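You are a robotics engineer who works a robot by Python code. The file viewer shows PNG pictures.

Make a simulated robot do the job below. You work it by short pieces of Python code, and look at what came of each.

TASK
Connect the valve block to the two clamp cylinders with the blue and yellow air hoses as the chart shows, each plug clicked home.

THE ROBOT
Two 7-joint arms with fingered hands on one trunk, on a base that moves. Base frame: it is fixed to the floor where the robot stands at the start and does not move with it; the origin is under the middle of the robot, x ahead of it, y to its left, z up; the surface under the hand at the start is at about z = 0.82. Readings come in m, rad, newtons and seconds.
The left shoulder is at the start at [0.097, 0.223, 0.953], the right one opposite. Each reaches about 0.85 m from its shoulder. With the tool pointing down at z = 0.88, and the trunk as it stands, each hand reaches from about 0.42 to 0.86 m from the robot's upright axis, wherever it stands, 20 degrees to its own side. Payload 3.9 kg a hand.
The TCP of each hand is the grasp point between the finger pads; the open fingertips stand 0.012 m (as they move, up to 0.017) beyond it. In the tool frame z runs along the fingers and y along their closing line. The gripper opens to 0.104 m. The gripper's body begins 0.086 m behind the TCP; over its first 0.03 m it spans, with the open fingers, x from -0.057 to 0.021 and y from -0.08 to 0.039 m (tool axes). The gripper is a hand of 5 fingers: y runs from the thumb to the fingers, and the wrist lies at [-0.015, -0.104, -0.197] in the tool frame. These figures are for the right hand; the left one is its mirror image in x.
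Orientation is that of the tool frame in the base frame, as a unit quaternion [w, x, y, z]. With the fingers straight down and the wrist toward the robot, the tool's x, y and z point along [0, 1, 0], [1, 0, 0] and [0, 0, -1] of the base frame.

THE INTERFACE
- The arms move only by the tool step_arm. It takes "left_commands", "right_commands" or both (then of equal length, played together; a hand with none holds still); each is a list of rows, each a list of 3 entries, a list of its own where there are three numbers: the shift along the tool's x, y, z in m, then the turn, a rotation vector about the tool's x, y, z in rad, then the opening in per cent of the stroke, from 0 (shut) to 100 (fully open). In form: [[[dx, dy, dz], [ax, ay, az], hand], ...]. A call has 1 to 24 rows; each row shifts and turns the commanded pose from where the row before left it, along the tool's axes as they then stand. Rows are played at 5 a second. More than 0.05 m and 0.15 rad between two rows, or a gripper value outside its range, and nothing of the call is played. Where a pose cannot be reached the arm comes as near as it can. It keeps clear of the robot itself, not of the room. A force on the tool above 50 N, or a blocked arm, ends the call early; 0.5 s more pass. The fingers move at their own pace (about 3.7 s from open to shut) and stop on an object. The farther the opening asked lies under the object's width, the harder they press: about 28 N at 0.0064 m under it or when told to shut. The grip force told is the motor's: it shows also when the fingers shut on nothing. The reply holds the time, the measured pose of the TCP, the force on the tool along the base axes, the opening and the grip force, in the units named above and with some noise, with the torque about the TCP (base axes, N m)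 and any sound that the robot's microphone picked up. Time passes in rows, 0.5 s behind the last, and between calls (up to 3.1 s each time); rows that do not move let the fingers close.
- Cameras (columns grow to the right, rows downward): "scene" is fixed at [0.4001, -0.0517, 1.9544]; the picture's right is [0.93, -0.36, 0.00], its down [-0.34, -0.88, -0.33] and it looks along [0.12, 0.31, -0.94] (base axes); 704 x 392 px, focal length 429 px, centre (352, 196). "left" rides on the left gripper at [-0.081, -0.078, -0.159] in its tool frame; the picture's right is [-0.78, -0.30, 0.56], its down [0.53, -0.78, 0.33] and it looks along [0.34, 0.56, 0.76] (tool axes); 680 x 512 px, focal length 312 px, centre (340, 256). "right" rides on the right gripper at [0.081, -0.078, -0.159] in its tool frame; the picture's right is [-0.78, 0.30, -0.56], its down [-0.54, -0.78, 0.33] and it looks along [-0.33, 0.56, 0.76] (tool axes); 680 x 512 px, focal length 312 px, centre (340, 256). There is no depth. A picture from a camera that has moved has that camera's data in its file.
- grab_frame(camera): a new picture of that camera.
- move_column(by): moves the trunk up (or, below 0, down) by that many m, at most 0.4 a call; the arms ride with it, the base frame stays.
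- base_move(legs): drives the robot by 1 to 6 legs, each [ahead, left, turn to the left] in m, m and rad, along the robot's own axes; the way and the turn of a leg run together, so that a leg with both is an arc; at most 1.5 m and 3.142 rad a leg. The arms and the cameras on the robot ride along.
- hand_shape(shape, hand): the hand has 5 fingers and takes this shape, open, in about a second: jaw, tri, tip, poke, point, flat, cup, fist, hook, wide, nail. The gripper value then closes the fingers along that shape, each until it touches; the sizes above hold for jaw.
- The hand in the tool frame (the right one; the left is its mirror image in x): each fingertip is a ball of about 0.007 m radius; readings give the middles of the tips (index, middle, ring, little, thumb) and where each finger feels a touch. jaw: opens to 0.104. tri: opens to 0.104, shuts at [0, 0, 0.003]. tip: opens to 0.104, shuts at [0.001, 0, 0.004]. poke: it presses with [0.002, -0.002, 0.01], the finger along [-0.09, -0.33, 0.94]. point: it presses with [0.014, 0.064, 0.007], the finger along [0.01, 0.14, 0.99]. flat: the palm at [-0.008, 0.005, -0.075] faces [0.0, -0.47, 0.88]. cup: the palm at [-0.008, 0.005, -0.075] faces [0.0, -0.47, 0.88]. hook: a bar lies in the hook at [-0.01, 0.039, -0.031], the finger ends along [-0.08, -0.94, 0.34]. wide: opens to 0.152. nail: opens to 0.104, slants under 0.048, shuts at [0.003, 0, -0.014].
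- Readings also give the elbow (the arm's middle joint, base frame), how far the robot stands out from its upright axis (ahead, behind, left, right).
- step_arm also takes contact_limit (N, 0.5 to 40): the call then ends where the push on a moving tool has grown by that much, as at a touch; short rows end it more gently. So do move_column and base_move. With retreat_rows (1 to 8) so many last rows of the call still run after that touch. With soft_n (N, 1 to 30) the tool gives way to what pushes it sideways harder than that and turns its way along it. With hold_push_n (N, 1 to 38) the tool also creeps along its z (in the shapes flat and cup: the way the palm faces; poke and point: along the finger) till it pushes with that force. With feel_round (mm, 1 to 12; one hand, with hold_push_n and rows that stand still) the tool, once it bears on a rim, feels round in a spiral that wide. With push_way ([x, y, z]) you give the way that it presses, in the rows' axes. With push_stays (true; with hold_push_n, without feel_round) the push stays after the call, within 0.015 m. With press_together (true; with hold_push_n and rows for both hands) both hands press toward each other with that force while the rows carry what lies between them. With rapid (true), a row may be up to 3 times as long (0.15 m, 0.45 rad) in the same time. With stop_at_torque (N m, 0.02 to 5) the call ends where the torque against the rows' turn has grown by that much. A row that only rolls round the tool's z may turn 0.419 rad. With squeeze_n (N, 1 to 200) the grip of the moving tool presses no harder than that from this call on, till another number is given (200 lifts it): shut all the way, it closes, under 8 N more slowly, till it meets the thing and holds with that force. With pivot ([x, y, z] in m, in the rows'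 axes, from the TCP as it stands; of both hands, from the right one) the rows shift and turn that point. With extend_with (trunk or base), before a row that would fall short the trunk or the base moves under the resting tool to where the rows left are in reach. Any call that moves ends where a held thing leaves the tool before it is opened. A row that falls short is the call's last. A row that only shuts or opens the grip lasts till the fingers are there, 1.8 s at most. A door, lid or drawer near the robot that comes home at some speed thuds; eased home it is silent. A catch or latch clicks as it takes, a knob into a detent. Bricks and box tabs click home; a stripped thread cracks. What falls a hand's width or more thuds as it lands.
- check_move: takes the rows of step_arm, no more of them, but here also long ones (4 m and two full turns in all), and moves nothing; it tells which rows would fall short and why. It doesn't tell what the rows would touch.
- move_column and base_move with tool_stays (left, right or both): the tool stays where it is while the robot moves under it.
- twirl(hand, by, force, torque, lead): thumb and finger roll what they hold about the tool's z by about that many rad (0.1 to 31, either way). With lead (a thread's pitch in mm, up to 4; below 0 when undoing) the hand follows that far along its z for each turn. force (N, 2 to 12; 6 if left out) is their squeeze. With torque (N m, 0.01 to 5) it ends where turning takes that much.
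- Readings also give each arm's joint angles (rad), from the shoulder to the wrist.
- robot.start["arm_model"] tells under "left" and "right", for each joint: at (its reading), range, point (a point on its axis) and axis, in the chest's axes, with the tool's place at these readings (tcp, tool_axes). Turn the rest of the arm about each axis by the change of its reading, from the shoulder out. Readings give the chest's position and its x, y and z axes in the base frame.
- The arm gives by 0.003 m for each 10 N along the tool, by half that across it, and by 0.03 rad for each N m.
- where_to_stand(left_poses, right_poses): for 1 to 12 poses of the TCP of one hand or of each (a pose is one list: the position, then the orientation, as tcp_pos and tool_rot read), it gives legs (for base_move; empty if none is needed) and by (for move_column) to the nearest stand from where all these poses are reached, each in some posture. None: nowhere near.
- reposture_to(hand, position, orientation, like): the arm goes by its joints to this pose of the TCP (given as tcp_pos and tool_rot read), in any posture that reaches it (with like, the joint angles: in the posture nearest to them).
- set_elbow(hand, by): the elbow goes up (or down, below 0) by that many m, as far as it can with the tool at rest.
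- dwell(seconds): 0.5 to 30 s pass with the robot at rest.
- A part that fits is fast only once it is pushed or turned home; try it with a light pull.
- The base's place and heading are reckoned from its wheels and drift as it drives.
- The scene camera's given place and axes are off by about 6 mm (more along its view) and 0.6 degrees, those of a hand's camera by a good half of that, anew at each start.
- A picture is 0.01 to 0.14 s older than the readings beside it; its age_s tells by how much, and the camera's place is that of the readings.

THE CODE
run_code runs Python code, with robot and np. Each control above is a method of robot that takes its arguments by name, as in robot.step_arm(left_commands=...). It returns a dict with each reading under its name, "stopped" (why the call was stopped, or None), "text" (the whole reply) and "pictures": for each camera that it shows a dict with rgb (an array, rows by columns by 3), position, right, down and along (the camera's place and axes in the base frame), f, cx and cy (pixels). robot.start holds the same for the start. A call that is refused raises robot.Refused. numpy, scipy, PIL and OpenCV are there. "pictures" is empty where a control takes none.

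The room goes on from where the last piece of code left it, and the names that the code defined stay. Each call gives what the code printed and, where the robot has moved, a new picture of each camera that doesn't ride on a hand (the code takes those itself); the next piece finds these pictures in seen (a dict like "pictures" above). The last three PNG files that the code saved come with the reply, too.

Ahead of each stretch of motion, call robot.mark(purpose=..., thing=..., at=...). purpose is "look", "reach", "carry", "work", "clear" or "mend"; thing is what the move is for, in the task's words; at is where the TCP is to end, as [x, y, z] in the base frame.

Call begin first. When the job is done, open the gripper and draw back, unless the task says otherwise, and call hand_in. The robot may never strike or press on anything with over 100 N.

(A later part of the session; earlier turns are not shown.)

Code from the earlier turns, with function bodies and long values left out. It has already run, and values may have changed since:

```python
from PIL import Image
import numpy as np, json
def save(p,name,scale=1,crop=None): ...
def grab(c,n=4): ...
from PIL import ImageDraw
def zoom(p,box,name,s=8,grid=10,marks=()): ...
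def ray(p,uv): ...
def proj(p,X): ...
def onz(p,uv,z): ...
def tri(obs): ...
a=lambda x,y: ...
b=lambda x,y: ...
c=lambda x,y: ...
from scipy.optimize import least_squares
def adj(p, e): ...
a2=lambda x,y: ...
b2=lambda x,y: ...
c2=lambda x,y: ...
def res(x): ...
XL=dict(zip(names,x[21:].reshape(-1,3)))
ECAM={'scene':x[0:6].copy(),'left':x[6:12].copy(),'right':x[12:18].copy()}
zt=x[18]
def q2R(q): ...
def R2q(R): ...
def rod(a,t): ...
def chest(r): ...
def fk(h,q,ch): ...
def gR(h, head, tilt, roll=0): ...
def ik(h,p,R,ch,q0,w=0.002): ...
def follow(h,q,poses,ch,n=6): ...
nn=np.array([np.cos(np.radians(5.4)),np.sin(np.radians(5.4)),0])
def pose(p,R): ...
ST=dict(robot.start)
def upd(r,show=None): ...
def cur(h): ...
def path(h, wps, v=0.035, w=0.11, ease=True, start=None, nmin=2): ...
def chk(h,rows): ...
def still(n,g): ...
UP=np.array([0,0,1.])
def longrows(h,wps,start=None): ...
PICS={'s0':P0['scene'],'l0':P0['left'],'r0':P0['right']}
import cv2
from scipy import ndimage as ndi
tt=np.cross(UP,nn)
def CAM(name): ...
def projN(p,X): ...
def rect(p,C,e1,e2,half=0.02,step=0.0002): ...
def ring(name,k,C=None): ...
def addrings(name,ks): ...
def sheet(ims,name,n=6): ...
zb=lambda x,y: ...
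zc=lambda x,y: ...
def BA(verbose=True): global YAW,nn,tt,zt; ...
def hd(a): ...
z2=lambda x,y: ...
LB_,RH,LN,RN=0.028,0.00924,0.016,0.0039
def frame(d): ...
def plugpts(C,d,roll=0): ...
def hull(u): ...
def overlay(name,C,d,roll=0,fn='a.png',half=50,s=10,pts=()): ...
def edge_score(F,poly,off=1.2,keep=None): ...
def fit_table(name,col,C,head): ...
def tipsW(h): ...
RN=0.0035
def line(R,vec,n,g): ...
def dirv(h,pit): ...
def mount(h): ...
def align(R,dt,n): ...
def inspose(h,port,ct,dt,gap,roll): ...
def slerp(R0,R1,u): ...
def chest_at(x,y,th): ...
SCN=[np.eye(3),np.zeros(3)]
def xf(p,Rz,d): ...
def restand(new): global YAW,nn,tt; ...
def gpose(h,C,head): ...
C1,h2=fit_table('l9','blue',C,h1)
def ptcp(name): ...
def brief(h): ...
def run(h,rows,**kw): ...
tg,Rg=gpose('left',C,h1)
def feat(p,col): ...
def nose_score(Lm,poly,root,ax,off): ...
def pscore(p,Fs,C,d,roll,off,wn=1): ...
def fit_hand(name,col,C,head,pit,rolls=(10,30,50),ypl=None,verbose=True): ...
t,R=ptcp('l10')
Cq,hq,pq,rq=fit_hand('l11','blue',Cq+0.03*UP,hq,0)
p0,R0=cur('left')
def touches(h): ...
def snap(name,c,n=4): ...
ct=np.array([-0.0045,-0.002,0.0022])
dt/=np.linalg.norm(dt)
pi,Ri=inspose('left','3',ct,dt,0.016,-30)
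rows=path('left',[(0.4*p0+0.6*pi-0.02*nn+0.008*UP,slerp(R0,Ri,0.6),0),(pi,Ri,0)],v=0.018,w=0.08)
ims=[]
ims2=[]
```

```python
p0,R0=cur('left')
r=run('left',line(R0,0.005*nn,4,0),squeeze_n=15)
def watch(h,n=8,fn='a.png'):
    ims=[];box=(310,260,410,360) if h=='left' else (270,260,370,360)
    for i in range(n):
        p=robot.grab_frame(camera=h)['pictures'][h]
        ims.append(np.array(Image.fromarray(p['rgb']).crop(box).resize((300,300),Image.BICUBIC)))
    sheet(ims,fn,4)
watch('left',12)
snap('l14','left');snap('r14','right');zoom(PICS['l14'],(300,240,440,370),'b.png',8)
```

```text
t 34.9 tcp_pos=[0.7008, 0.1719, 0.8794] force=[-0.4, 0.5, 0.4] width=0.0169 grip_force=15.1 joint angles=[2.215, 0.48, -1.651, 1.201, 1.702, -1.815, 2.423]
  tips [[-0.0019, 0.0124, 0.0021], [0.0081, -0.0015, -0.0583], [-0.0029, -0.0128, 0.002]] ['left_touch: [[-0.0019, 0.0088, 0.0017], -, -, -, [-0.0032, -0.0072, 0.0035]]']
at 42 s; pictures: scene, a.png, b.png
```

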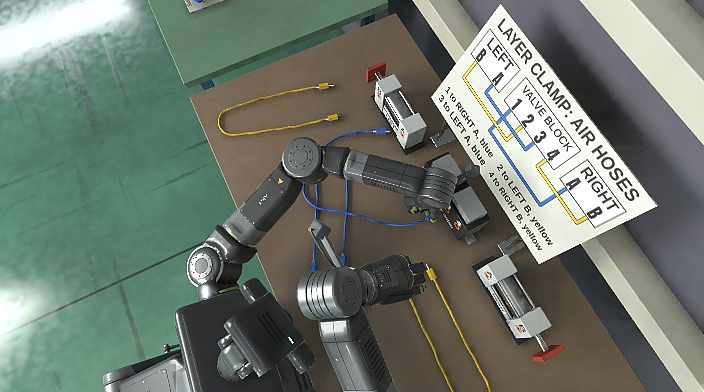

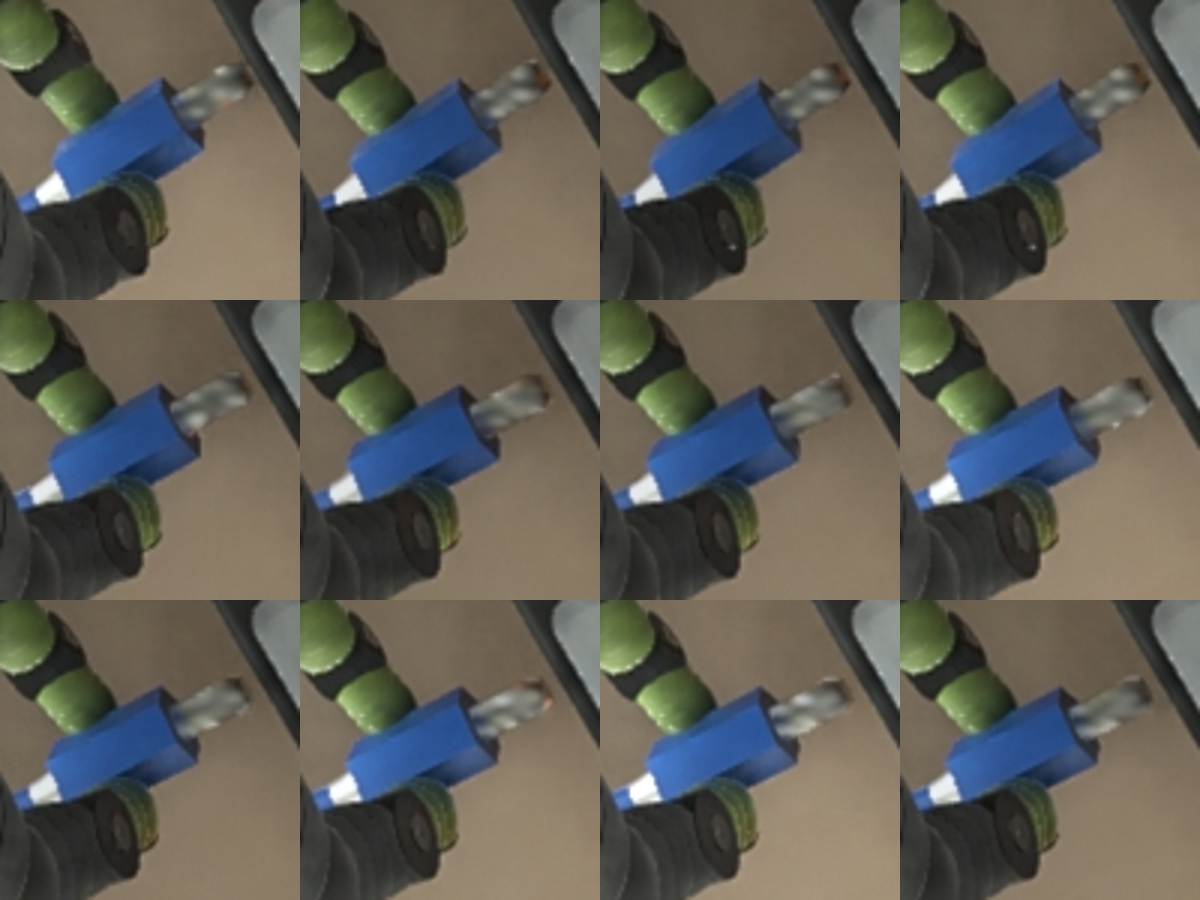

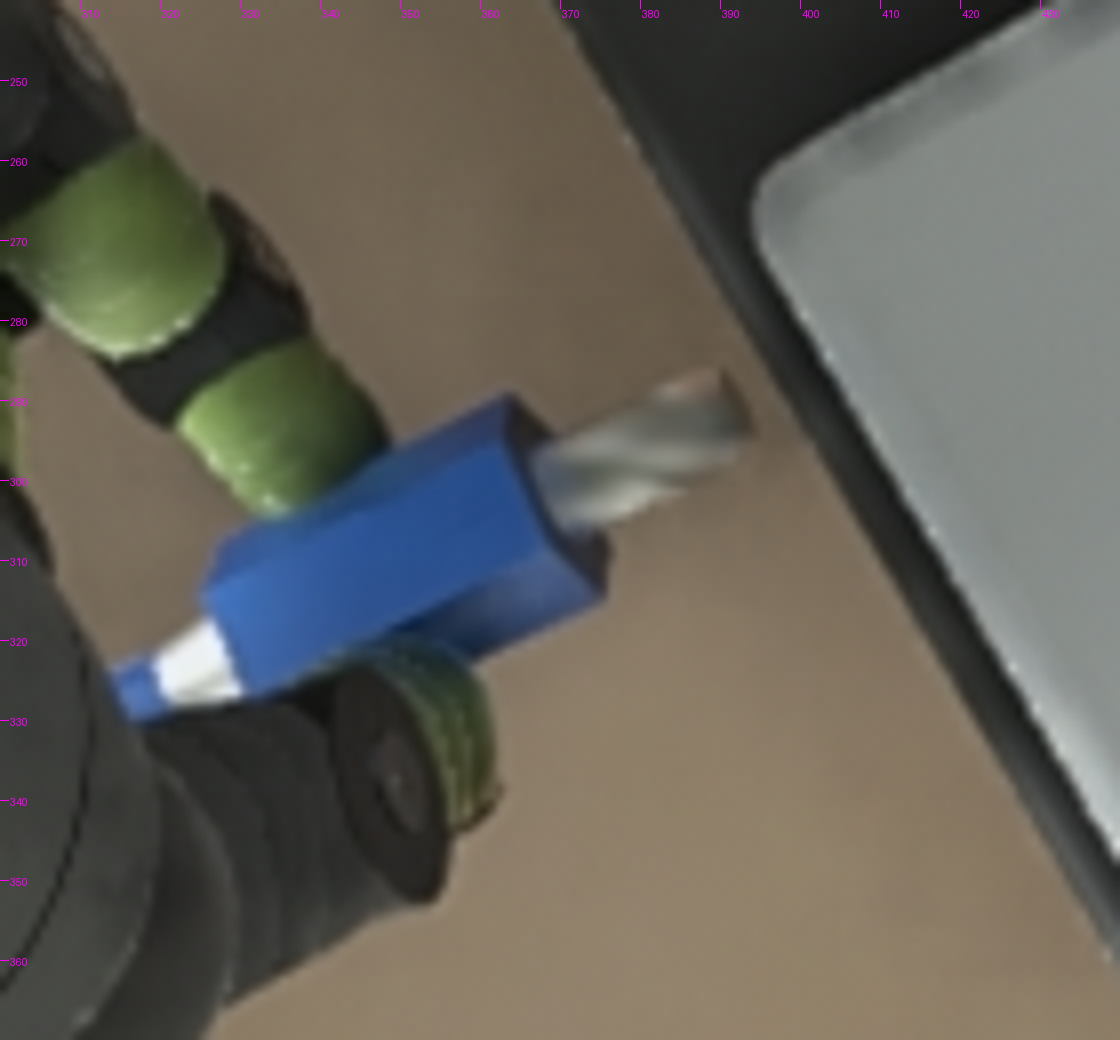

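```python
def samples(p,C,d,roll,sel=None):
    # points on the visible edges, with their kind
    B,N=plugpts(C,d,roll);cp=np.array(p['position']);F=C+d*LB_/2
    if sel is None:
        vis=[((B[i]+B[(i+1)%6])/2-F)@(cp-B[i])/RH/np.linalg.norm(cp-B[i]) for i in range(6)];fv=(cp-F)@d>0;rv=(cp-F+d*LB_)@d<0;sel=[]
        for i in range(6):
            j=(i+1)%6;v,vp=vis[i]>0,vis[i-1]>0
            if v!=vp:sel.append((i,i+6,16,0))
            elif v and min(vis[i],vis[i-1])>0.2:sel.append((i,i+6,16,1))
            if v!=fv:sel.append((i,j,5,0))
            elif v and vis[i]>0.2:sel.append((i,j,5,1))
            if v!=rv:sel.append((i+6,j+6,5,0))
    X=[];T=[];K=[]
    for i,j,m,k in sel:
        t=np.linspace(.15 if m==5 else .05,.85 if m==5 else .95,m)[:,None];X.append(B[i]+t*(B[j]-B[i]));T.append(np.tile(B[j]-B[i],(m,1)));K+=[k]*m
    s=np.cross(d,cp-F);s/=np.linalg.norm(s)
    for sg in(1,-1):
        t=np.linspace(.001,.014,10)[:,None];X.append(F+t*d+sg*RN*s);T.append(np.tile(d*.01,(10,1)));K+=[2]*10
    return np.vstack(X),np.vstack(T),np.array(K),sel
def refit(name,col,C,head,pit,roll,mid=None,ontable=False,fn='a.png',p=None):
    pic=PICS[name];p=CAM(name) if p is None else p;f=p['rgb'].astype('f4');Fb=feat(p,col)[0];t,R=ptcp(name);mid=pic['mid'] if mid is None else mid
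    tips=t+pic['tips'][[0,4]]@R.T
    green=(f[...,1]>f[...,0]+6)&(f[...,1]>f[...,2]+8);dark=(f.max(2)<75)&(f.max(2)-f.min(2)<9)
    occ=(green|dark).astype('f4')
    sm=lambda I,u:ndi.map_coordinates(I,[u[...,1]-.5,u[...,0]-.5],order=1,mode='nearest')
    g=np.sqrt(f);x=np.r_[C,head,pit,roll];x00=x.copy()
    for it,rg in enumerate([3,2,1.5,1.5]):
        X,T,K,sel=samples(p,x[:3],dirv(x[3],x[4]),x[5]);u=projN(p,X);tn=projN(p,X+T*.01)-u;tn/=np.linalg.norm(tn,axis=1)[:,None];n_=np.c_[tn[:,1],-tn[:,0]]
        n_*=np.sign(((u-proj(p,x[:3]))*n_).sum(1))[:,None]
        o=np.arange(-rg,rg+.01,.1);U=u[:,None]+o[None,:,None]*n_[:,None]
        G=np.sqrt(sum(w_*(sum(sm(g[...,c_],U+.6*n_[:,None]+a_*tn[:,None])-sm(g[...,c_],U-.6*n_[:,None]+a_*tn[:,None]) for a_ in(-1,0,1))/3)**2 for c_,w_ in enumerate([.33,.34,.33])))
        bi=G.argmax(1);st=G.max(1);ok=(bi>0)&(bi<len(o)-1)&(st>0.13)
        ok&=(sm(occ,u+2.5*n_)<.3)&(sm(occ,u-2.5*n_)<.3)&(sm(occ,u)<.3)
        ok&=np.where(K==0,(sm(Fb,u-2*n_)>.5)&(sm(Fb,u+3.5*n_)<.5),np.where(K==1,(sm(Fb,u-2*n_)>.6)&(sm(Fb,u+2*n_)>.6),True))
        tgt=u+o[bi][:,None]*n_;w_=np.clip(st/.5,.3,1)*ok
        def res(y):
            d=dirv(y[3],y[4]);r=list(((projN(p,samples(p,y[:3],d,y[5],sel)[0])-tgt)*n_).sum(1)*w_/.6)
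            if ontable:r+=[(y[2]-zt-.008)/.0004,y[4]/.5]
            else:
                e=y[:3]-(t+R@mid);e-=d*(e@d);v=y[:3]-p['position'];v-=d*(v@d);r.append(e@v/np.linalg.norm(v)/.0004)
            return r+[(y[5]-x00[5])/30]
        s=least_squares(res,x,x_scale=[.001]*3+[2,2,5],loss='soft_l1');x=s.x
    sd=np.sqrt(np.diag(np.linalg.inv(s.jac.T@s.jac)));d=dirv(x[3],x[4])
    print(name,'C',x[:3],'head,pit,roll',x[3:].round(1),'sd',sd[3:5].round(1),'n',ok.sum(),'cost',round(s.cost,1),'tool',R.T@(x[:3]-t),R.T@d)
    if fn:
        im=Image.fromarray(overlay(name,x[:3],d,x[5],fn=None,half=45,s=10));dr=ImageDraw.Draw(im);c_=proj(CAM(name),x[:3]+d*.005);b0=np.array([int(c_[0]-45),int(c_[1]-45)])
        for v in (tgt[ok]-b0)*10:dr.ellipse([v[0]-2,v[1]-2,v[0]+2,v[1]+2],fill=(0,255,0))
        im.save(fn)
    return x[:3],x[3],x[4],x[5]
t,R=ptcp('l14');Cq,hq,pq,rq=fit_hand('l14','blue',t+R@ct,YAW,0)
Cq,hq,pq,rq=refit('l14','blue',Cq,hq,pq,rq)
tip=Cq+dirv(hq,pq)*(LN+LB_/2);e=XL['3']-tip;print('tip',tip,'port',XL['3'],'err n,t,z',e@nn,e@tt,e[2],YAW,t,cur('left')[0])
p=CAM('l14');vb=[XL['1']+0.03*tt+0.04*UP,XL['4']-0.03*tt+0.04*UP,(XL['2']+XL['3'])/2+.04*UP,XL['3'],XL['rc_base'],XL['y1_tip'],XL['y2_tip'],XL['vb_tl'],XL['vb_tr']]
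zoom(p,(250,0,680,512),'b.png',3,grid=20,marks=[proj(p,X) for X in vb])
p=CAM('r14');zoom(p,(170,130,290,230),'c.png',9,marks=[proj(p,X) for X in [XL['3'],XL['4'],tip,Cq,Cq-dirv(hq,pq)*.014,Cq-dirv(hq,pq)*.023]])
```

```text
-82.43 [0.7061 0.1683 0.8762] [ 4.2  6.4 16.7] tool [-0.0042 -0.0002  0.0042] [-0.9949 -0.0956 -0.0318]
-83.42 [0.7049 0.1684 0.8755] [  2.4 -12.2  33.7] tool [-0.003   0.0003  0.0047] [-0.9641  0.0377  0.2627]
-83.89 [0.705  0.1684 0.8763] [  2.  -16.3  32.8] tool [-0.0031 -0.0001  0.0039] [-0.9432  0.0679  0.3253]
l14 C [0.7063 0.1681 0.8767] head,pit,roll [  4.3  -5.1 104.5] sd [0.4 3.4] n 65 cost 18.7 tool [-0.0044 -0.0007  0.0039] [-0.9898  0.0042  0.1421]
tip [0.7361 0.1703 0.8741] port [0.7483 0.1728 0.8791] err n,t,z 0.012388142507176236 0.001289500677957287 0.004995917316228948 5.41650418713562 [0.7015 0.17   0.8796] [0.7008 0.1719 0.8794]
at 42 s; pictures: a.png, b.png, c.png
```

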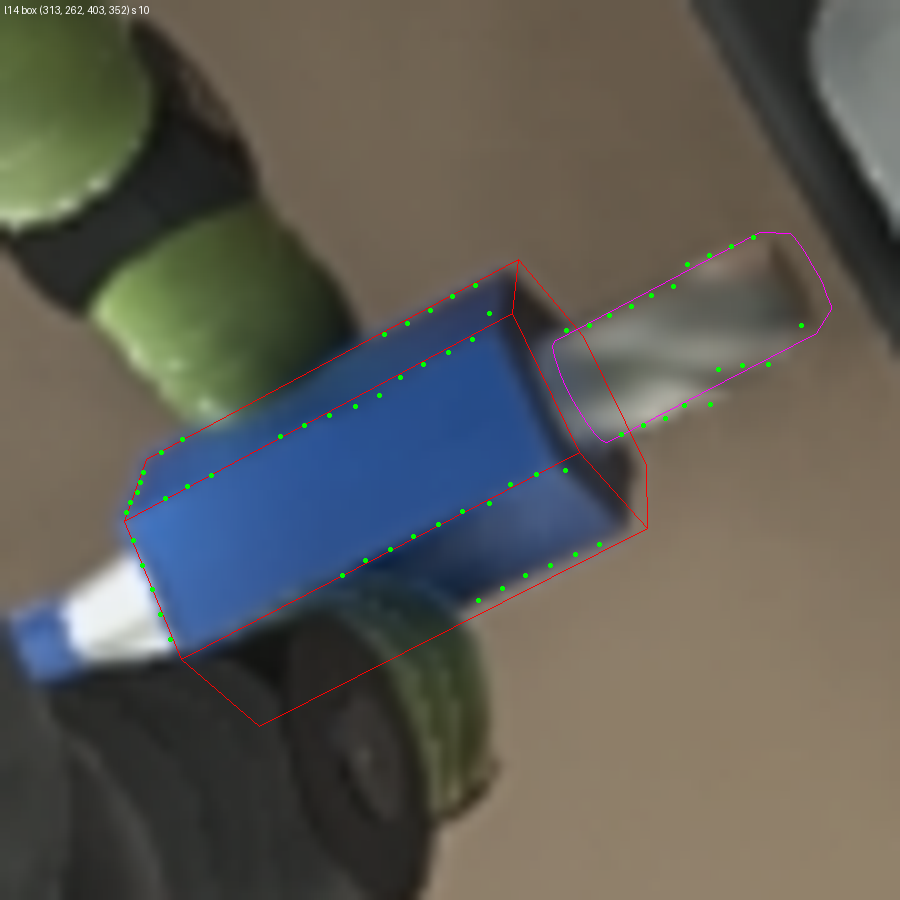

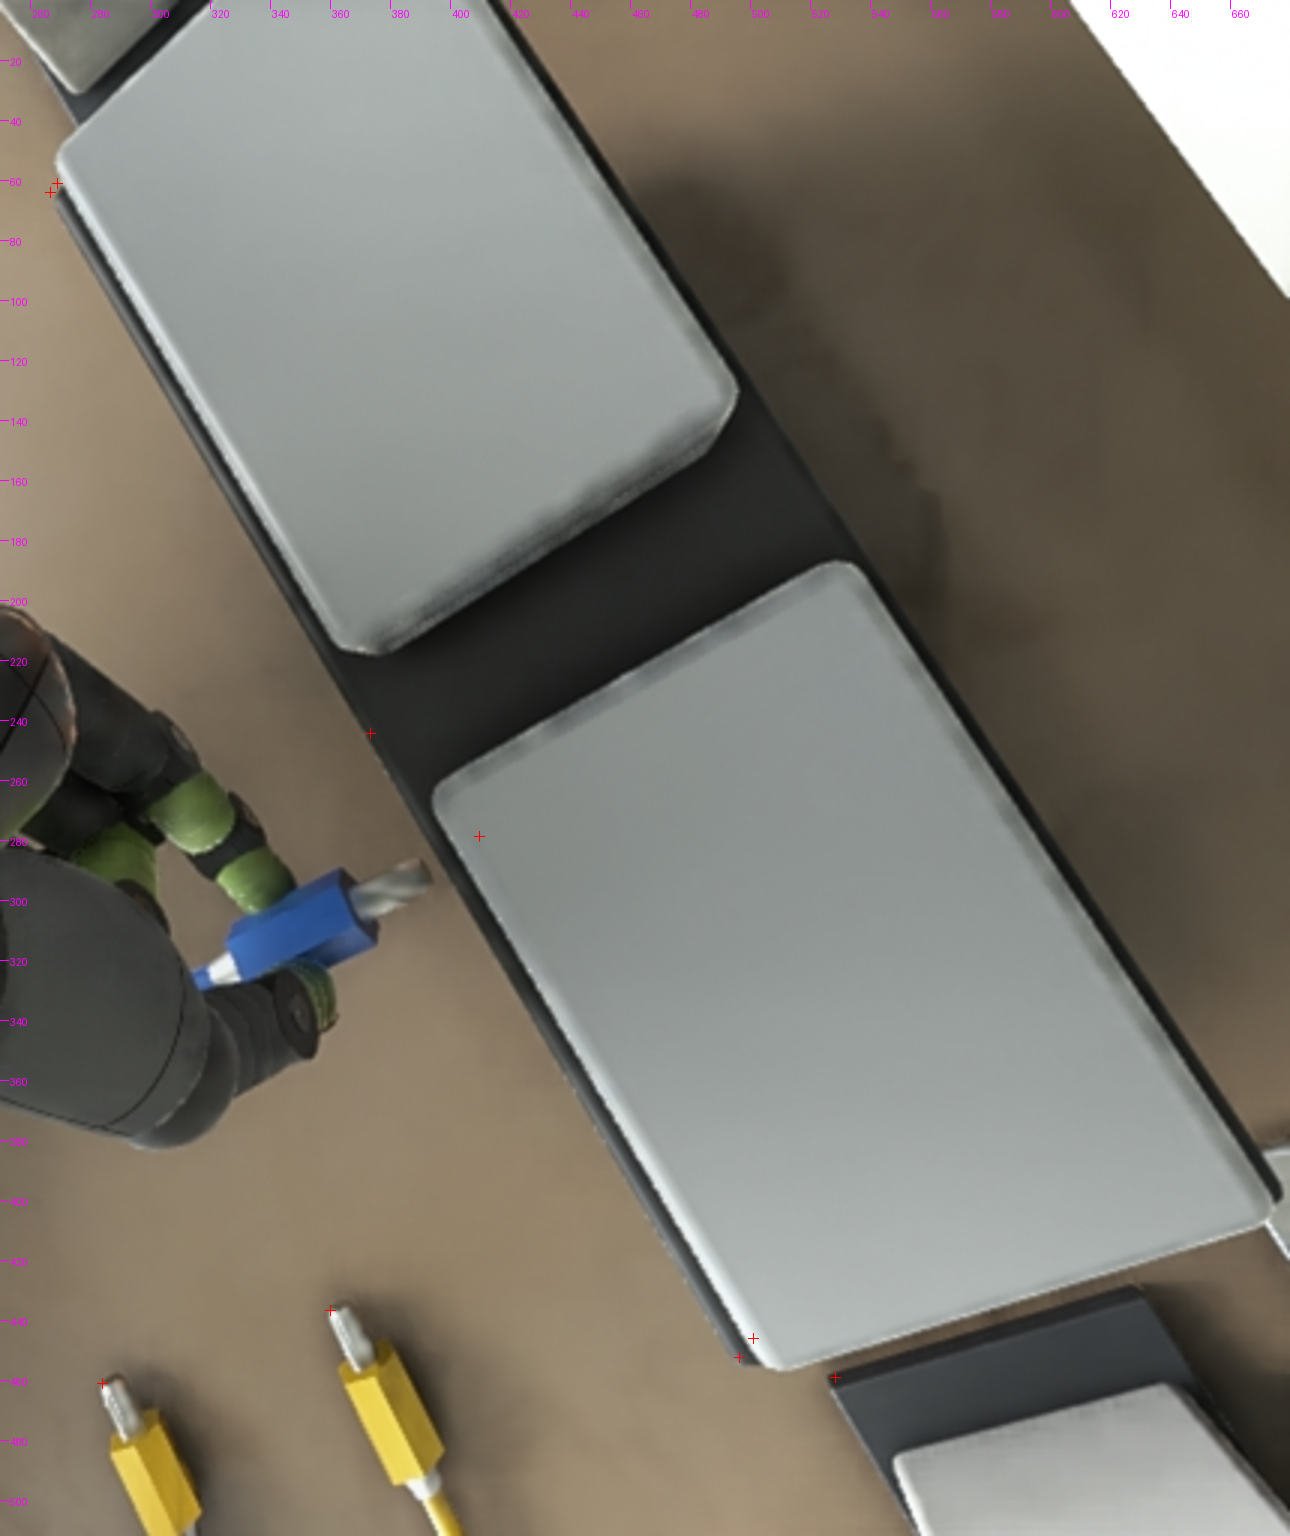

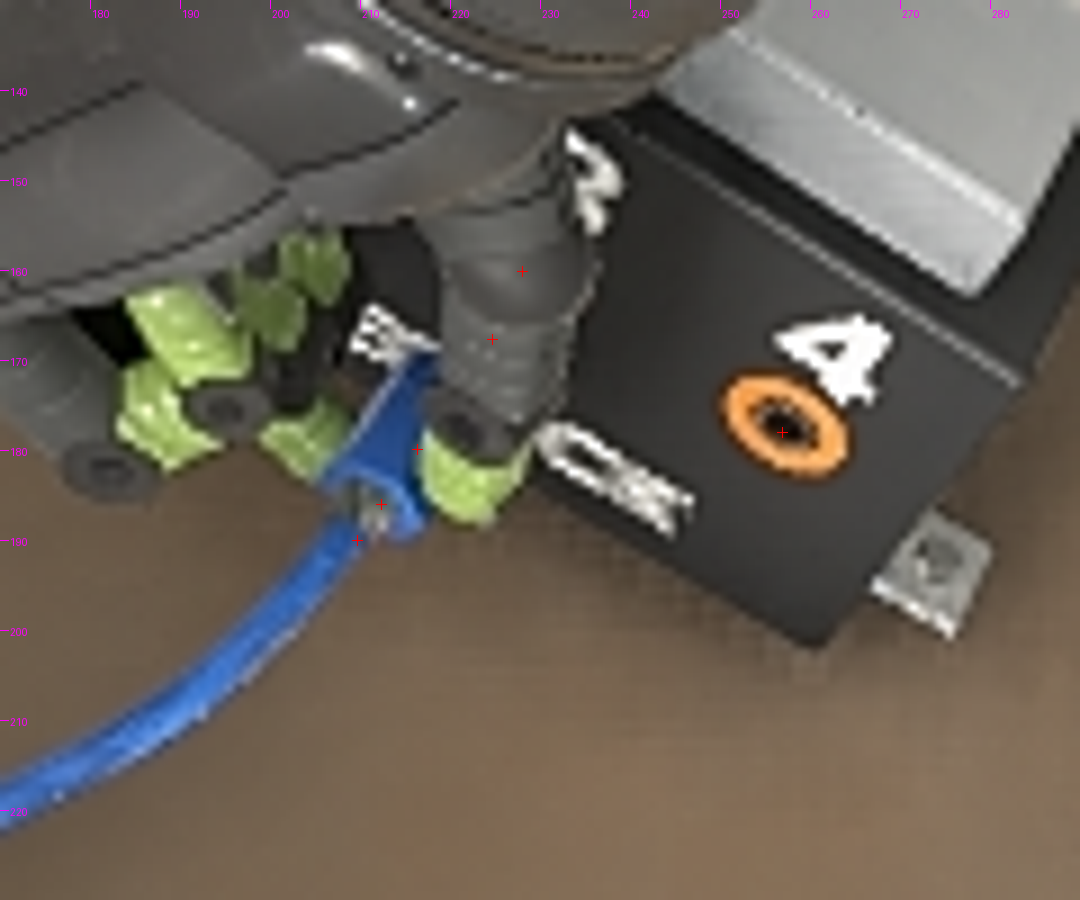

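```python
def refit(name,col,C,head,pit,roll,mid=None,ontable=False,fn='a.png',p=None,dims=False):
    global LB_,RH
    pic=PICS[name];p=CAM(name) if p is None else p;f=p['rgb'].astype('f4');t,R=ptcp(name);mid=pic.get('mid') if mid is None else mid
    green=(f[...,1]>f[...,0]+6)&(f[...,1]>f[...,2]+8);dark=(f.max(2)<75)&(f.max(2)-f.min(2)<9)
    occ=(green|dark).astype('f4')
    sm=lambda I,u:ndi.map_coordinates(I,[u[...,1]-.5,u[...,0]-.5],order=1,mode='nearest')
    g=f/16;x=np.r_[C,head,pit,roll,LB_,RH];x00=x.copy()
    for it,rg in enumerate([3.5,2.5,2,1.5,1.5]):
        d=dirv(x[3],x[4]);X,T,K,sel=samples(p,x[:3],d,x[5]);u=projN(p,X);tn=projN(p,X+T*.01)-u;tn/=np.linalg.norm(tn,axis=1)[:,None];n_=np.c_[tn[:,1],-tn[:,0]]
        n_*=np.sign(((u-proj(p,x[:3]))*n_).sum(1))[:,None]
        o=np.arange(-rg,rg+.01,.1);U=u[:,None]+o[None,:,None]*n_[:,None]
        G=np.sqrt(sum(w_*(sum(sm(g[...,c_],U+.7*n_[:,None]+a_*tn[:,None])-sm(g[...,c_],U-.7*n_[:,None]+a_*tn[:,None]) for a_ in(-1,0,1))/3)**2 for c_,w_ in enumerate([.33,.34,.33])))
        bi=(G*np.exp(-(o/rg)**2/6)).argmax(1);st=G.max(1);ok=(bi>0)&(bi<len(o)-1)&(st>0.15)
        near=((X-x[:3])@d<0.009)
        ok&=~near|((sm(occ,u+2.5*n_)<.3)&(sm(occ,u-2.5*n_)<.3)&(sm(occ,u)<.3)&(sm(occ,u+5*n_)<.3))
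        ok&=~((K<2)&(np.array([cv2.pointPolygonTest(hull(projN(p,plugpts(x[:3],d)[1])).astype('f4'),(float(a_),float(b_)),True) for a_,b_ in u])>-1.5))
        tgt=u+o[bi][:,None]*n_;w_=np.clip(st/.5,.3,1)*ok*np.where(K==2,.6,1)
        def res(y):
            global LB_,RH
            LB_,RH=y[6:8];d=dirv(y[3],y[4]);r=list(((projN(p,samples(p,y[:3],d,y[5],sel)[0])-tgt)*n_).sum(1)*w_/.5)
            if ontable:r+=[(y[2]-zt-.008)/.0002,y[4]/(.3 if ontable==1 else 30)]
            else:
                e=y[:3]-(t+R@mid);e-=d*(e@d);v=y[:3]-p['position'];v-=d*(v@d);r.append(e@v/np.linalg.norm(v)/.0003)
            return r+[(y[5]-x00[5])/30]+list((y[6:8]-x00[6:8])/(.003 if dims else .00001))
        s=least_squares(res,x,x_scale=[.001]*3+[2,2,5,.001,.001],loss='soft_l1');x=s.x;LB_,RH=x[6:8]
    sd=np.sqrt(np.diag(np.linalg.inv(s.jac.T@s.jac)));d=dirv(x[3],x[4])
    print(name,'C',x[:3],'head,pit,roll',x[3:6].round(1),'sd',sd[3:5].round(1),'n',ok.sum(),'cost',round(s.cost,1),'tool',R.T@(x[:3]-t),R.T@d,x[6:8]*1e3 if dims else '')
    if fn:
        im=Image.fromarray(overlay(name,x[:3],d,x[5],fn=None,half=45,s=10));dr=ImageDraw.Draw(im);c_=proj(CAM(name),x[:3]+d*.005);b0=np.array([int(c_[0]-45),int(c_[1]-45)])
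        for v in (tgt[ok]-b0)*10:dr.ellipse([v[0]-2,v[1]-2,v[0]+2,v[1]+2],fill=(0,255,0))
        im.save(fn)
    LB_,RH=x00[6:8]
    return x[:3],x[3],x[4],x[5]
refit('l9','blue',C1,h2,0,0,ontable=1,dims=True,fn='b.png');refit('l9','blue',C1,h2,0,0,ontable=2,fn=None)
for nm in ['l2','l3']:
    c_,h_=fit_table(nm,'blue',np.array([.565,.428,0]),-55);refit(nm,'blue',c_,h_,0,0,ontable=1,dims=True,fn=None)
refit('l14','blue',Cq,hq,3,45,dims=True,fn='c.png')
Cq,hq,pq,rq=refit('l14','blue',Cq,hq,3,45)
tip=Cq+dirv(hq,pq)*(LN+LB_/2);e=XL['3']-tip;print('err n,t,z',e@nn,e@tt,e[2])
```

```text
l9 C [0.5977 0.3409 0.8285] head,pit,roll [-51.4   0.   -0.1] sd [0.4 0.3] n 82 cost 9.7 tool [-0.0036 -0.0011  0.0258] [-0.9985 -0.0164  0.0527] [27.7561  8.956 ]
l9 C [0.5975 0.3409 0.8284] head,pit,roll [-50.9   0.1  -1.4] sd [0.4 0.7] n 88 cost 12.8 tool [-0.0035 -0.0012  0.0259] [-0.9987 -0.009   0.0508] 
l2 C [0.5666 0.4257 0.8285] head,pit,roll [-55.4  -0.   -2.2] sd [0.4 0.3] n 76 cost 10.6 tool [ 0.0116 -0.0014  0.0335] [-0.9068  0.0132  0.4214] [28.2095  8.8471]
l3 C [0.565  0.4255 0.8285] head,pit,roll [-56.2  -0.1  -0.3] sd [0.4 0.3] n 73 cost 10.5 tool [-0.0012 -0.003   0.0053] [-0.9059 -0.0184  0.4232] [27.8954  8.789 ]
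l14 C [0.706  0.1684 0.8771] head,pit,roll [ 3.6 -0.9 46.4] sd [0.3 0.9] n 89 cost 7.4 tool [-0.0041 -0.0006  0.0033] [-0.9955 -0.0418  0.0854] [27.3089  8.7945]
l14 C [0.7045 0.1679 0.8734] head,pit,roll [ 4.1 -1.7 45.9] sd [0.3 0.8] n 88 cost 27.5 tool [-0.0024  0.0009  0.0067] [-0.9953 -0.0284  0.0928] 
err n,t,z 0.014113554815946299 0.0014754049639392583 0.006601851591002017
at 42 s; pictures: b.png, c.png, a.png
```

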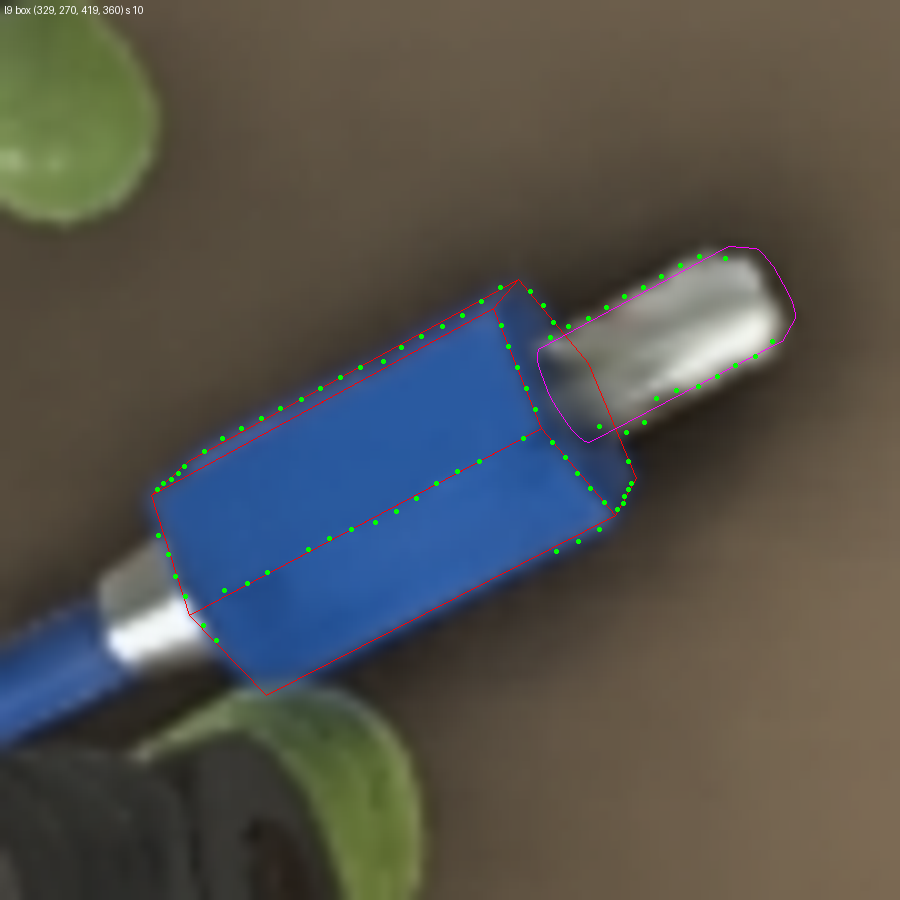

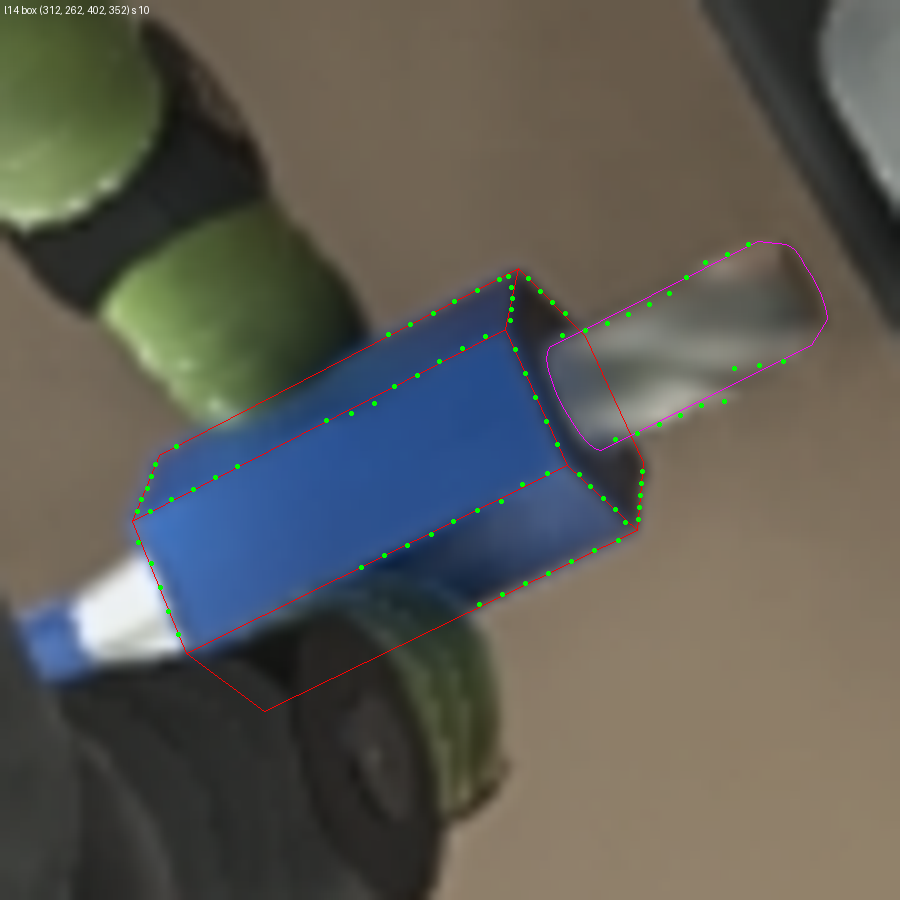

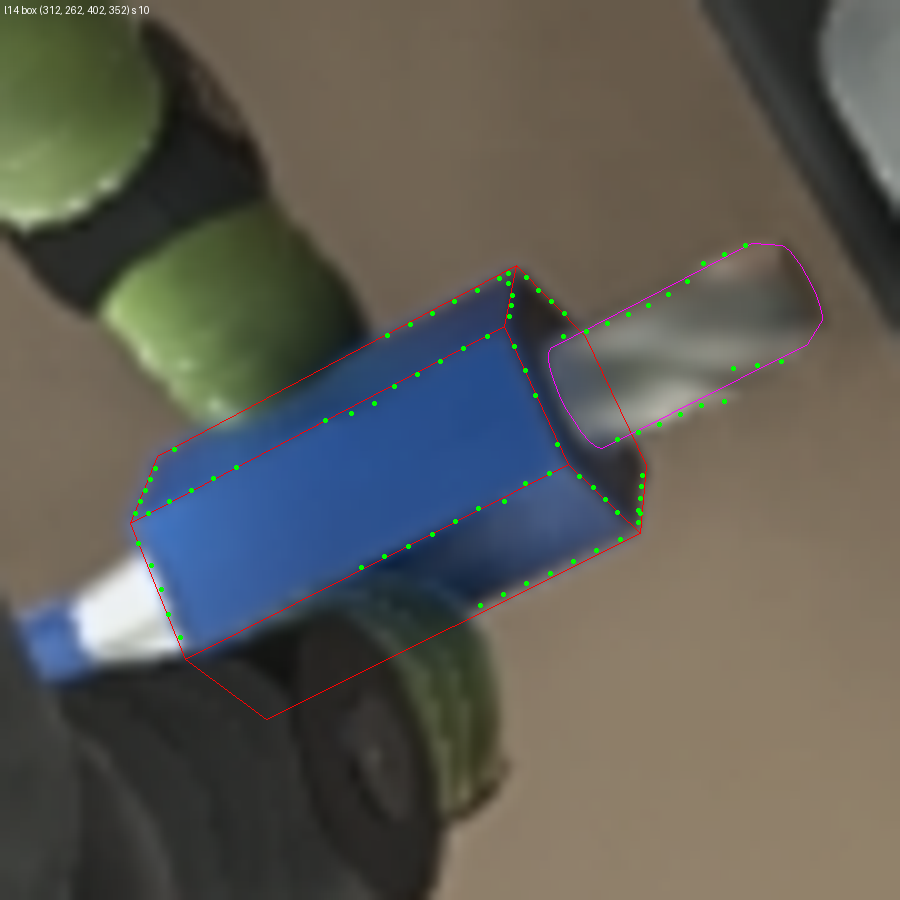

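```python
LB_,RH,LN=0.0276,0.00885,0.0155
Cq,hq,pq,rq=refit('l14','blue',Cq,hq,0,45,dims=True,fn=None)
def aim(h,name,port,Cq,hq,pq,gap=0.004,dz=0.0005,dt_=0,depth=0.018,step=0.0015):
    t,R=ptcp(name);d=dirv(hq,pq);ct=R.T@(Cq-t);dt=R.T@d;R2=align(R,dt,nn)
    e=XL[port]-(Cq+d*(LN+LB_/2));print('port - tip: n %.4f t %.4f z %.4f'%(e@nn,e@tt,e[2]))
    touch=XL[port]+dz*UP+dt_*tt-nn*(LN+LB_/2)-R2@ct
    rows=path(h,[(touch-gap*nn,R2,0)],v=0.003,w=0.025,ease=False,start=(t,R),nmin=3)+line(R2,(gap+depth)*nn,int(np.ceil((gap+depth)/step)),0)
    return rows,touch,R2
rows,touch,Ri=aim('left','l14','3',Cq,hq,pq,dt_=-0.0005);print(len(rows))
robot.mark(purpose='work',thing='blue air hose plug into valve block port 3',at=[float(v) for v in touch+LN*nn])
r=run('left',rows,contact_limit=4)
def depth(h):
    e=cur(h)[0]-touch;F=np.array(ST[h+'_force']);print('depth %.4f side %.4f up %.4f | F n %.1f t %.1f z %.1f'%(e@nn,e@tt,e[2],F@nn,F@tt,F[2]),ST[h+'_ft_torque'])
depth('left')
snap('l15','left',1);snap('r15','right',1);zoom(PICS['l15'],(280,220,440,370),'b.png',6);zoom(PICS['r15'],(170,110,290,210),'c.png',8)
```

```text
l14 C [0.706  0.1684 0.8771] head,pit,roll [ 3.6 -1.  46.4] sd [0.3 0.9] n 89 cost 7.3 tool [-0.0041 -0.0006  0.0033] [-0.9954 -0.0412  0.0869] [27.2908  8.7994]
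port - tip: n 0.0133 t 0.0013 z 0.0025
19
t 45.1 tcp_pos=[0.7203, 0.1715, 0.8836] force=[-0.7, -1.1, 0.0] width=0.0148 grip_force=15.1 joint angles=[2.208, 0.44, -1.649, 1.11, 1.679, -1.806, 2.405]
  tips [[-0.0013, 0.0132, 0.003], [0.0081, -0.0015, -0.0583], [0.0007, -0.0137, 0.0019]] ['left_touch: [[-0.001, 0.009, 0.0024], -, -, -, [0.0005, -0.0083, 0.0032]]', "stopped in row 13 (left hand): the force on the tool changed by as much as was asked; the commanded pose now lies on the row's line, as far along as the tool got"]
depth 0.0057 side 0.0001 up 0.0016 | F n -0.8 t -1.0 z 0.0 [0.01, 0.02, -0.04]
at 45 s; pictures: scene, b.png, c.png
```

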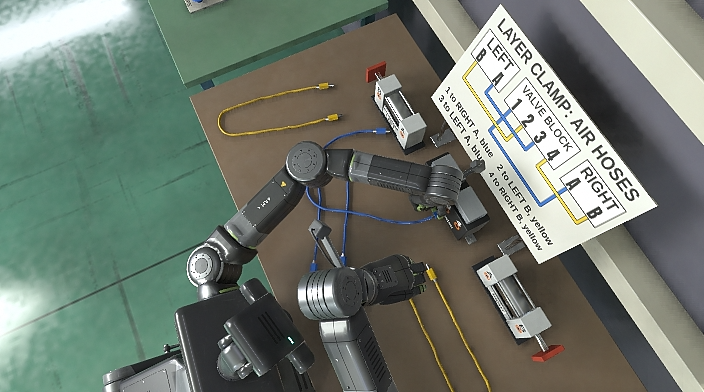

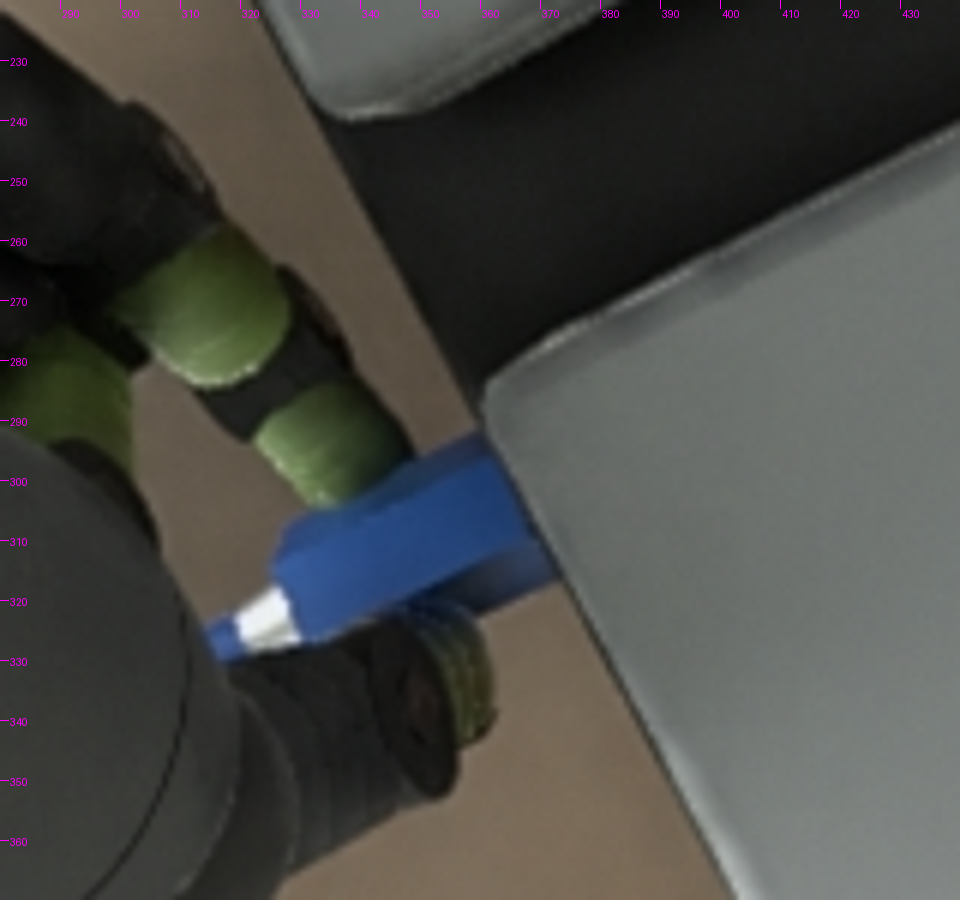

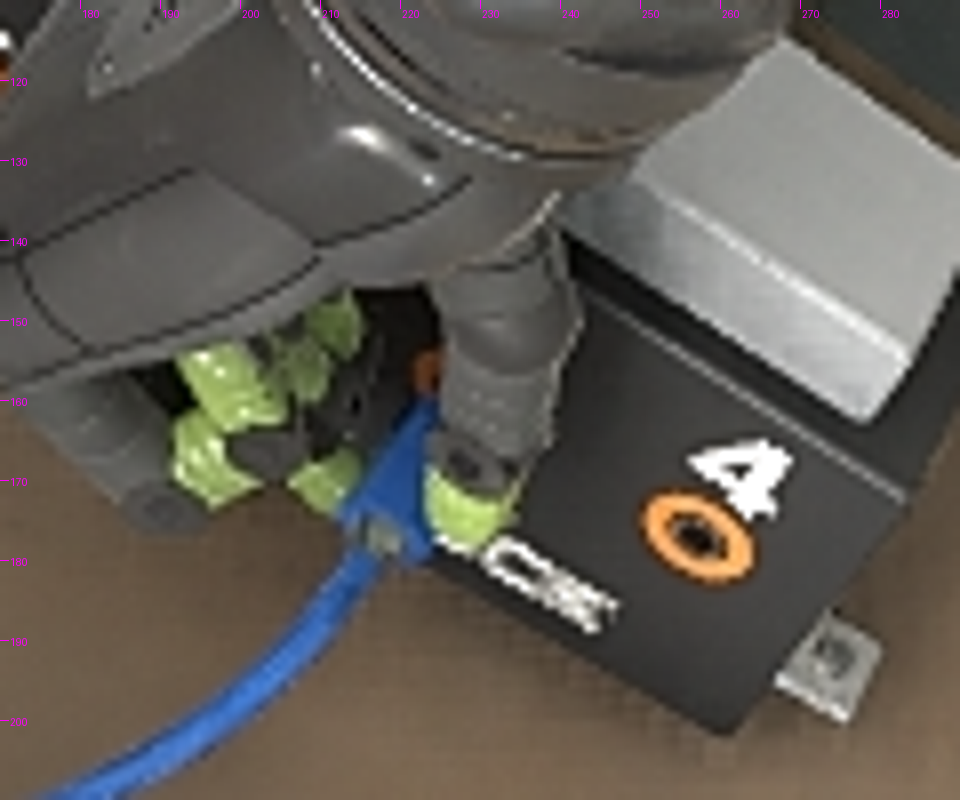

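```python
r=run('left',line(Ri,0.014*nn,12,0),contact_limit=18,squeeze_n=20)
depth('left')
snap('l16','left',1);snap('r16','right',1);zoom(PICS['l16'],(250,180,440,370),'b.png',5);zoom(PICS['r16'],(170,110,290,210),'c.png',8)
```

```text
t 47.7 tcp_pos=[0.7292, 0.1711, 0.8818] force=[-18.3, -1.8, 2.6] width=0.0122 grip_force=20.5 joint angles=[2.194, 0.4, -1.649, 1.018, 1.669, -1.812, 2.347]
  tips [[-0.0019, 0.0128, 0.0038], [0.0081, -0.0015, -0.0583], [0.0022, -0.0109, 0.0021]] ['left_touch: [[-0.001, 0.0087, 0.0023], -, -, -, [0.0022, -0.0076, 0.0036]]']
depth 0.0145 side -0.0012 up -0.0002 | F n -18.4 t -0.1 z 2.6 [-0.01, 0.05, 0.04]
at 48 s; pictures: scene, b.png, c.png
```

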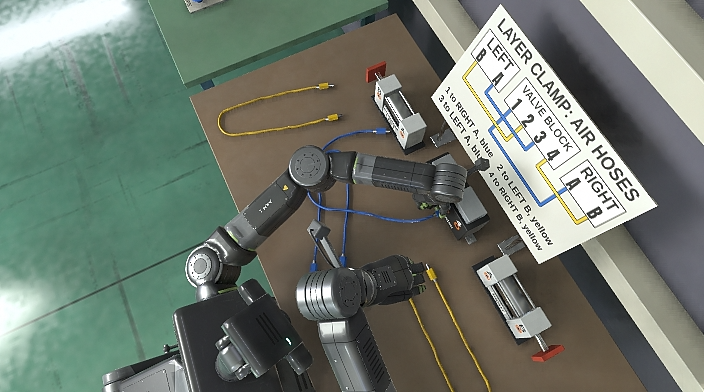

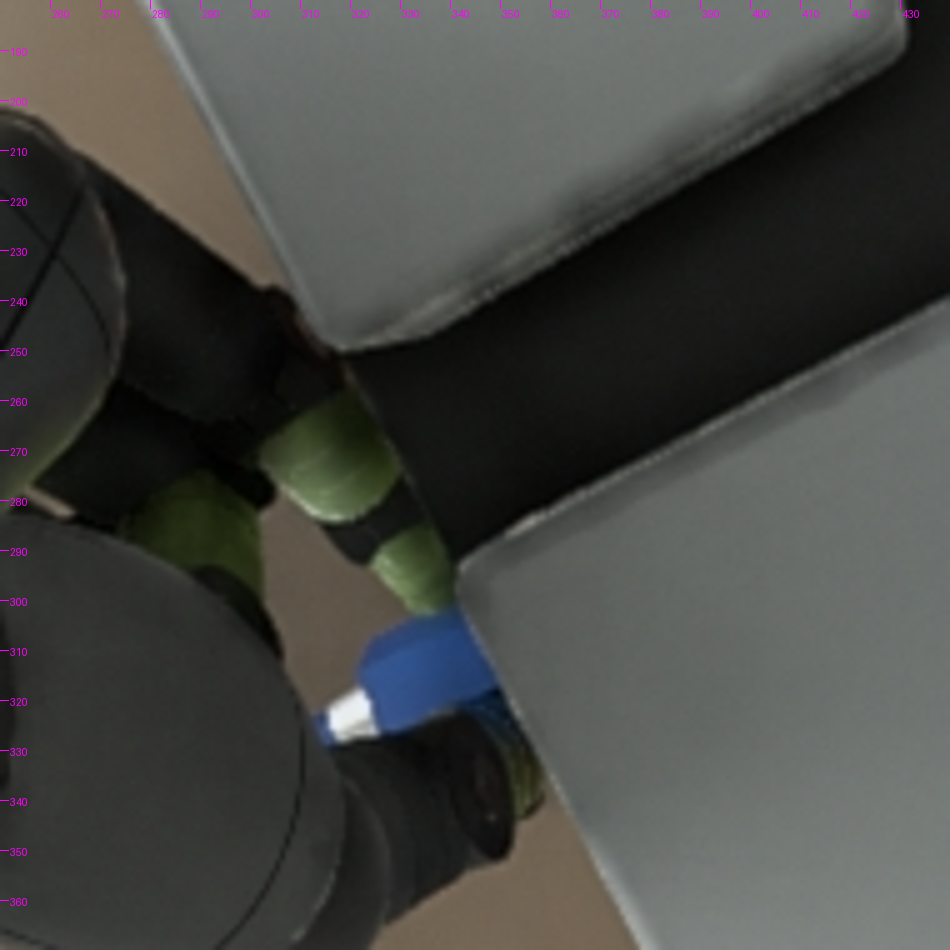

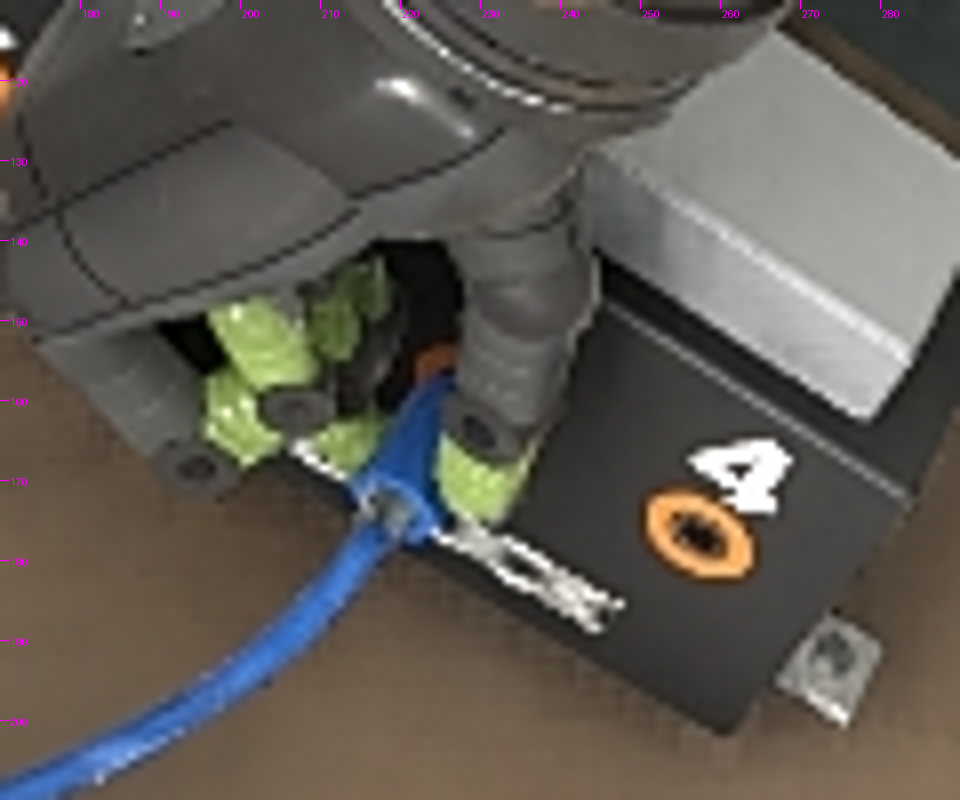

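```python
def refine(name,ks):
    uv=np.array([ring(name,k)[0] for k in ks]);X=np.array([XL[k] for k in ks]);pic=PICS[name]
    s=least_squares(lambda e:np.r_[((projN(adj(pic,ECAM[pic['cam']]+e),X)-uv)/.2).ravel(),e/np.array([.001]*3+[.002]*3)],np.zeros(6),x_scale=.001)
    return adj(pic,ECAM[pic['cam']]+s.x)
def wire(p,C,d,roll,fn,half=25,s=20,extra=()):
    c_=proj(p,C);box=(int(c_[0]-half),int(c_[1]-half),int(c_[0]-half)+2*half,int(c_[1]-half)+2*half)
    im=Image.fromarray(p['rgb']).crop(box).resize((2*half*s,2*half*s),Image.BICUBIC);dr=ImageDraw.Draw(im)
    T=lambda u:[tuple(v) for v in (np.atleast_2d(u)-box[:2])*s]
    for CC,colr in [(C,(255,0,0))]+[(e,(0,255,0)) for e in extra]:
        ub=projN(p,plugpts(CC,d,roll)[0]);dr.polygon(T(hull(ub)),outline=colr);dr.polygon(T(ub[6:]),outline=colr)
    if fn:im.save(fn)
    return np.array(im)
p=refine('r16',['4','RA']);wire(p,XL['3']-nn*LB_/2,nn,46,'a.png',extra=[XL['3']-nn*(LB_/2+.004)]);print(ST['text'])
```

```text
time: 47.7
left_tcp_pos: [0.7292, 0.1711, 0.8818]
left_tool_rot: [0.044, -0.078, 0.963, -0.255]
left_force: [-18.3, -1.8, 2.6]
left_ft_torque: [-0.01, 0.05, 0.04]
left_width: 0.0122
left_grip_force: 20.5
left_shape: tip
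left_fingertips: [[-0.0019, 0.0128, 0.0038], [0.0081, -0.0015, -0.0583], [0.0247, -0.0049, -0.0648], [0.0374, -0.0044, -0.0706], [0.0022, -0.0109, 0.0021]]
left_touch: [[-0.001, 0.0087, 0.0023], -, -, -, [0.0022, -0.0076, 0.0036]]
left_joint angles: [2.194, 0.4, -1.649, 1.018, 1.669, -1.812, 2.347]
left_elbow: [0.4497, 0.3316, 1.0483]
right_tcp_pos: [0.4927, 0.0352, 1.1428]
right_tool_rot: [0.0, 0.706, 0.708, -0.001]
right_force: [0.3, 0.6, -0.1]
right_ft_torque: [-0.03, 0.03, 0.02]
right_width: 0.1035
right_grip_force: 0.0
right_shape: jaw
right_fingertips: [[0.0057, 0.0583, 0.0037], [-0.0112, 0.0589, 0.0032], [-0.0285, 0.0595, 0.0004], [-0.0427, 0.0573, -0.0191], [-0.0005, -0.0589, 0.0024]]
right_joint angles: [2.655, 0.115, -1.192, 1.377, -1.517, 1.979, -1.845]
right_elbow: [0.3851, -0.2418, 1.1859]
left joints allow a turn about the tool's z of: [3.665, -0.524]
trunk travel left (down, up): [-0.093, 0.298]
robot x, y, heading: [0.0547, -0.002, 0.005]
stands out: [0.697, 0.449, 0.402, 0.314]
chest position: [0.1178, 0.001, 0.9656]
chest axes: [[0.951, 0.0015, -0.3091], [-0.0018, 1.0, -0.0006], [0.3091, 0.0012, 0.951]]
at 48 s; pictures: a.png
```

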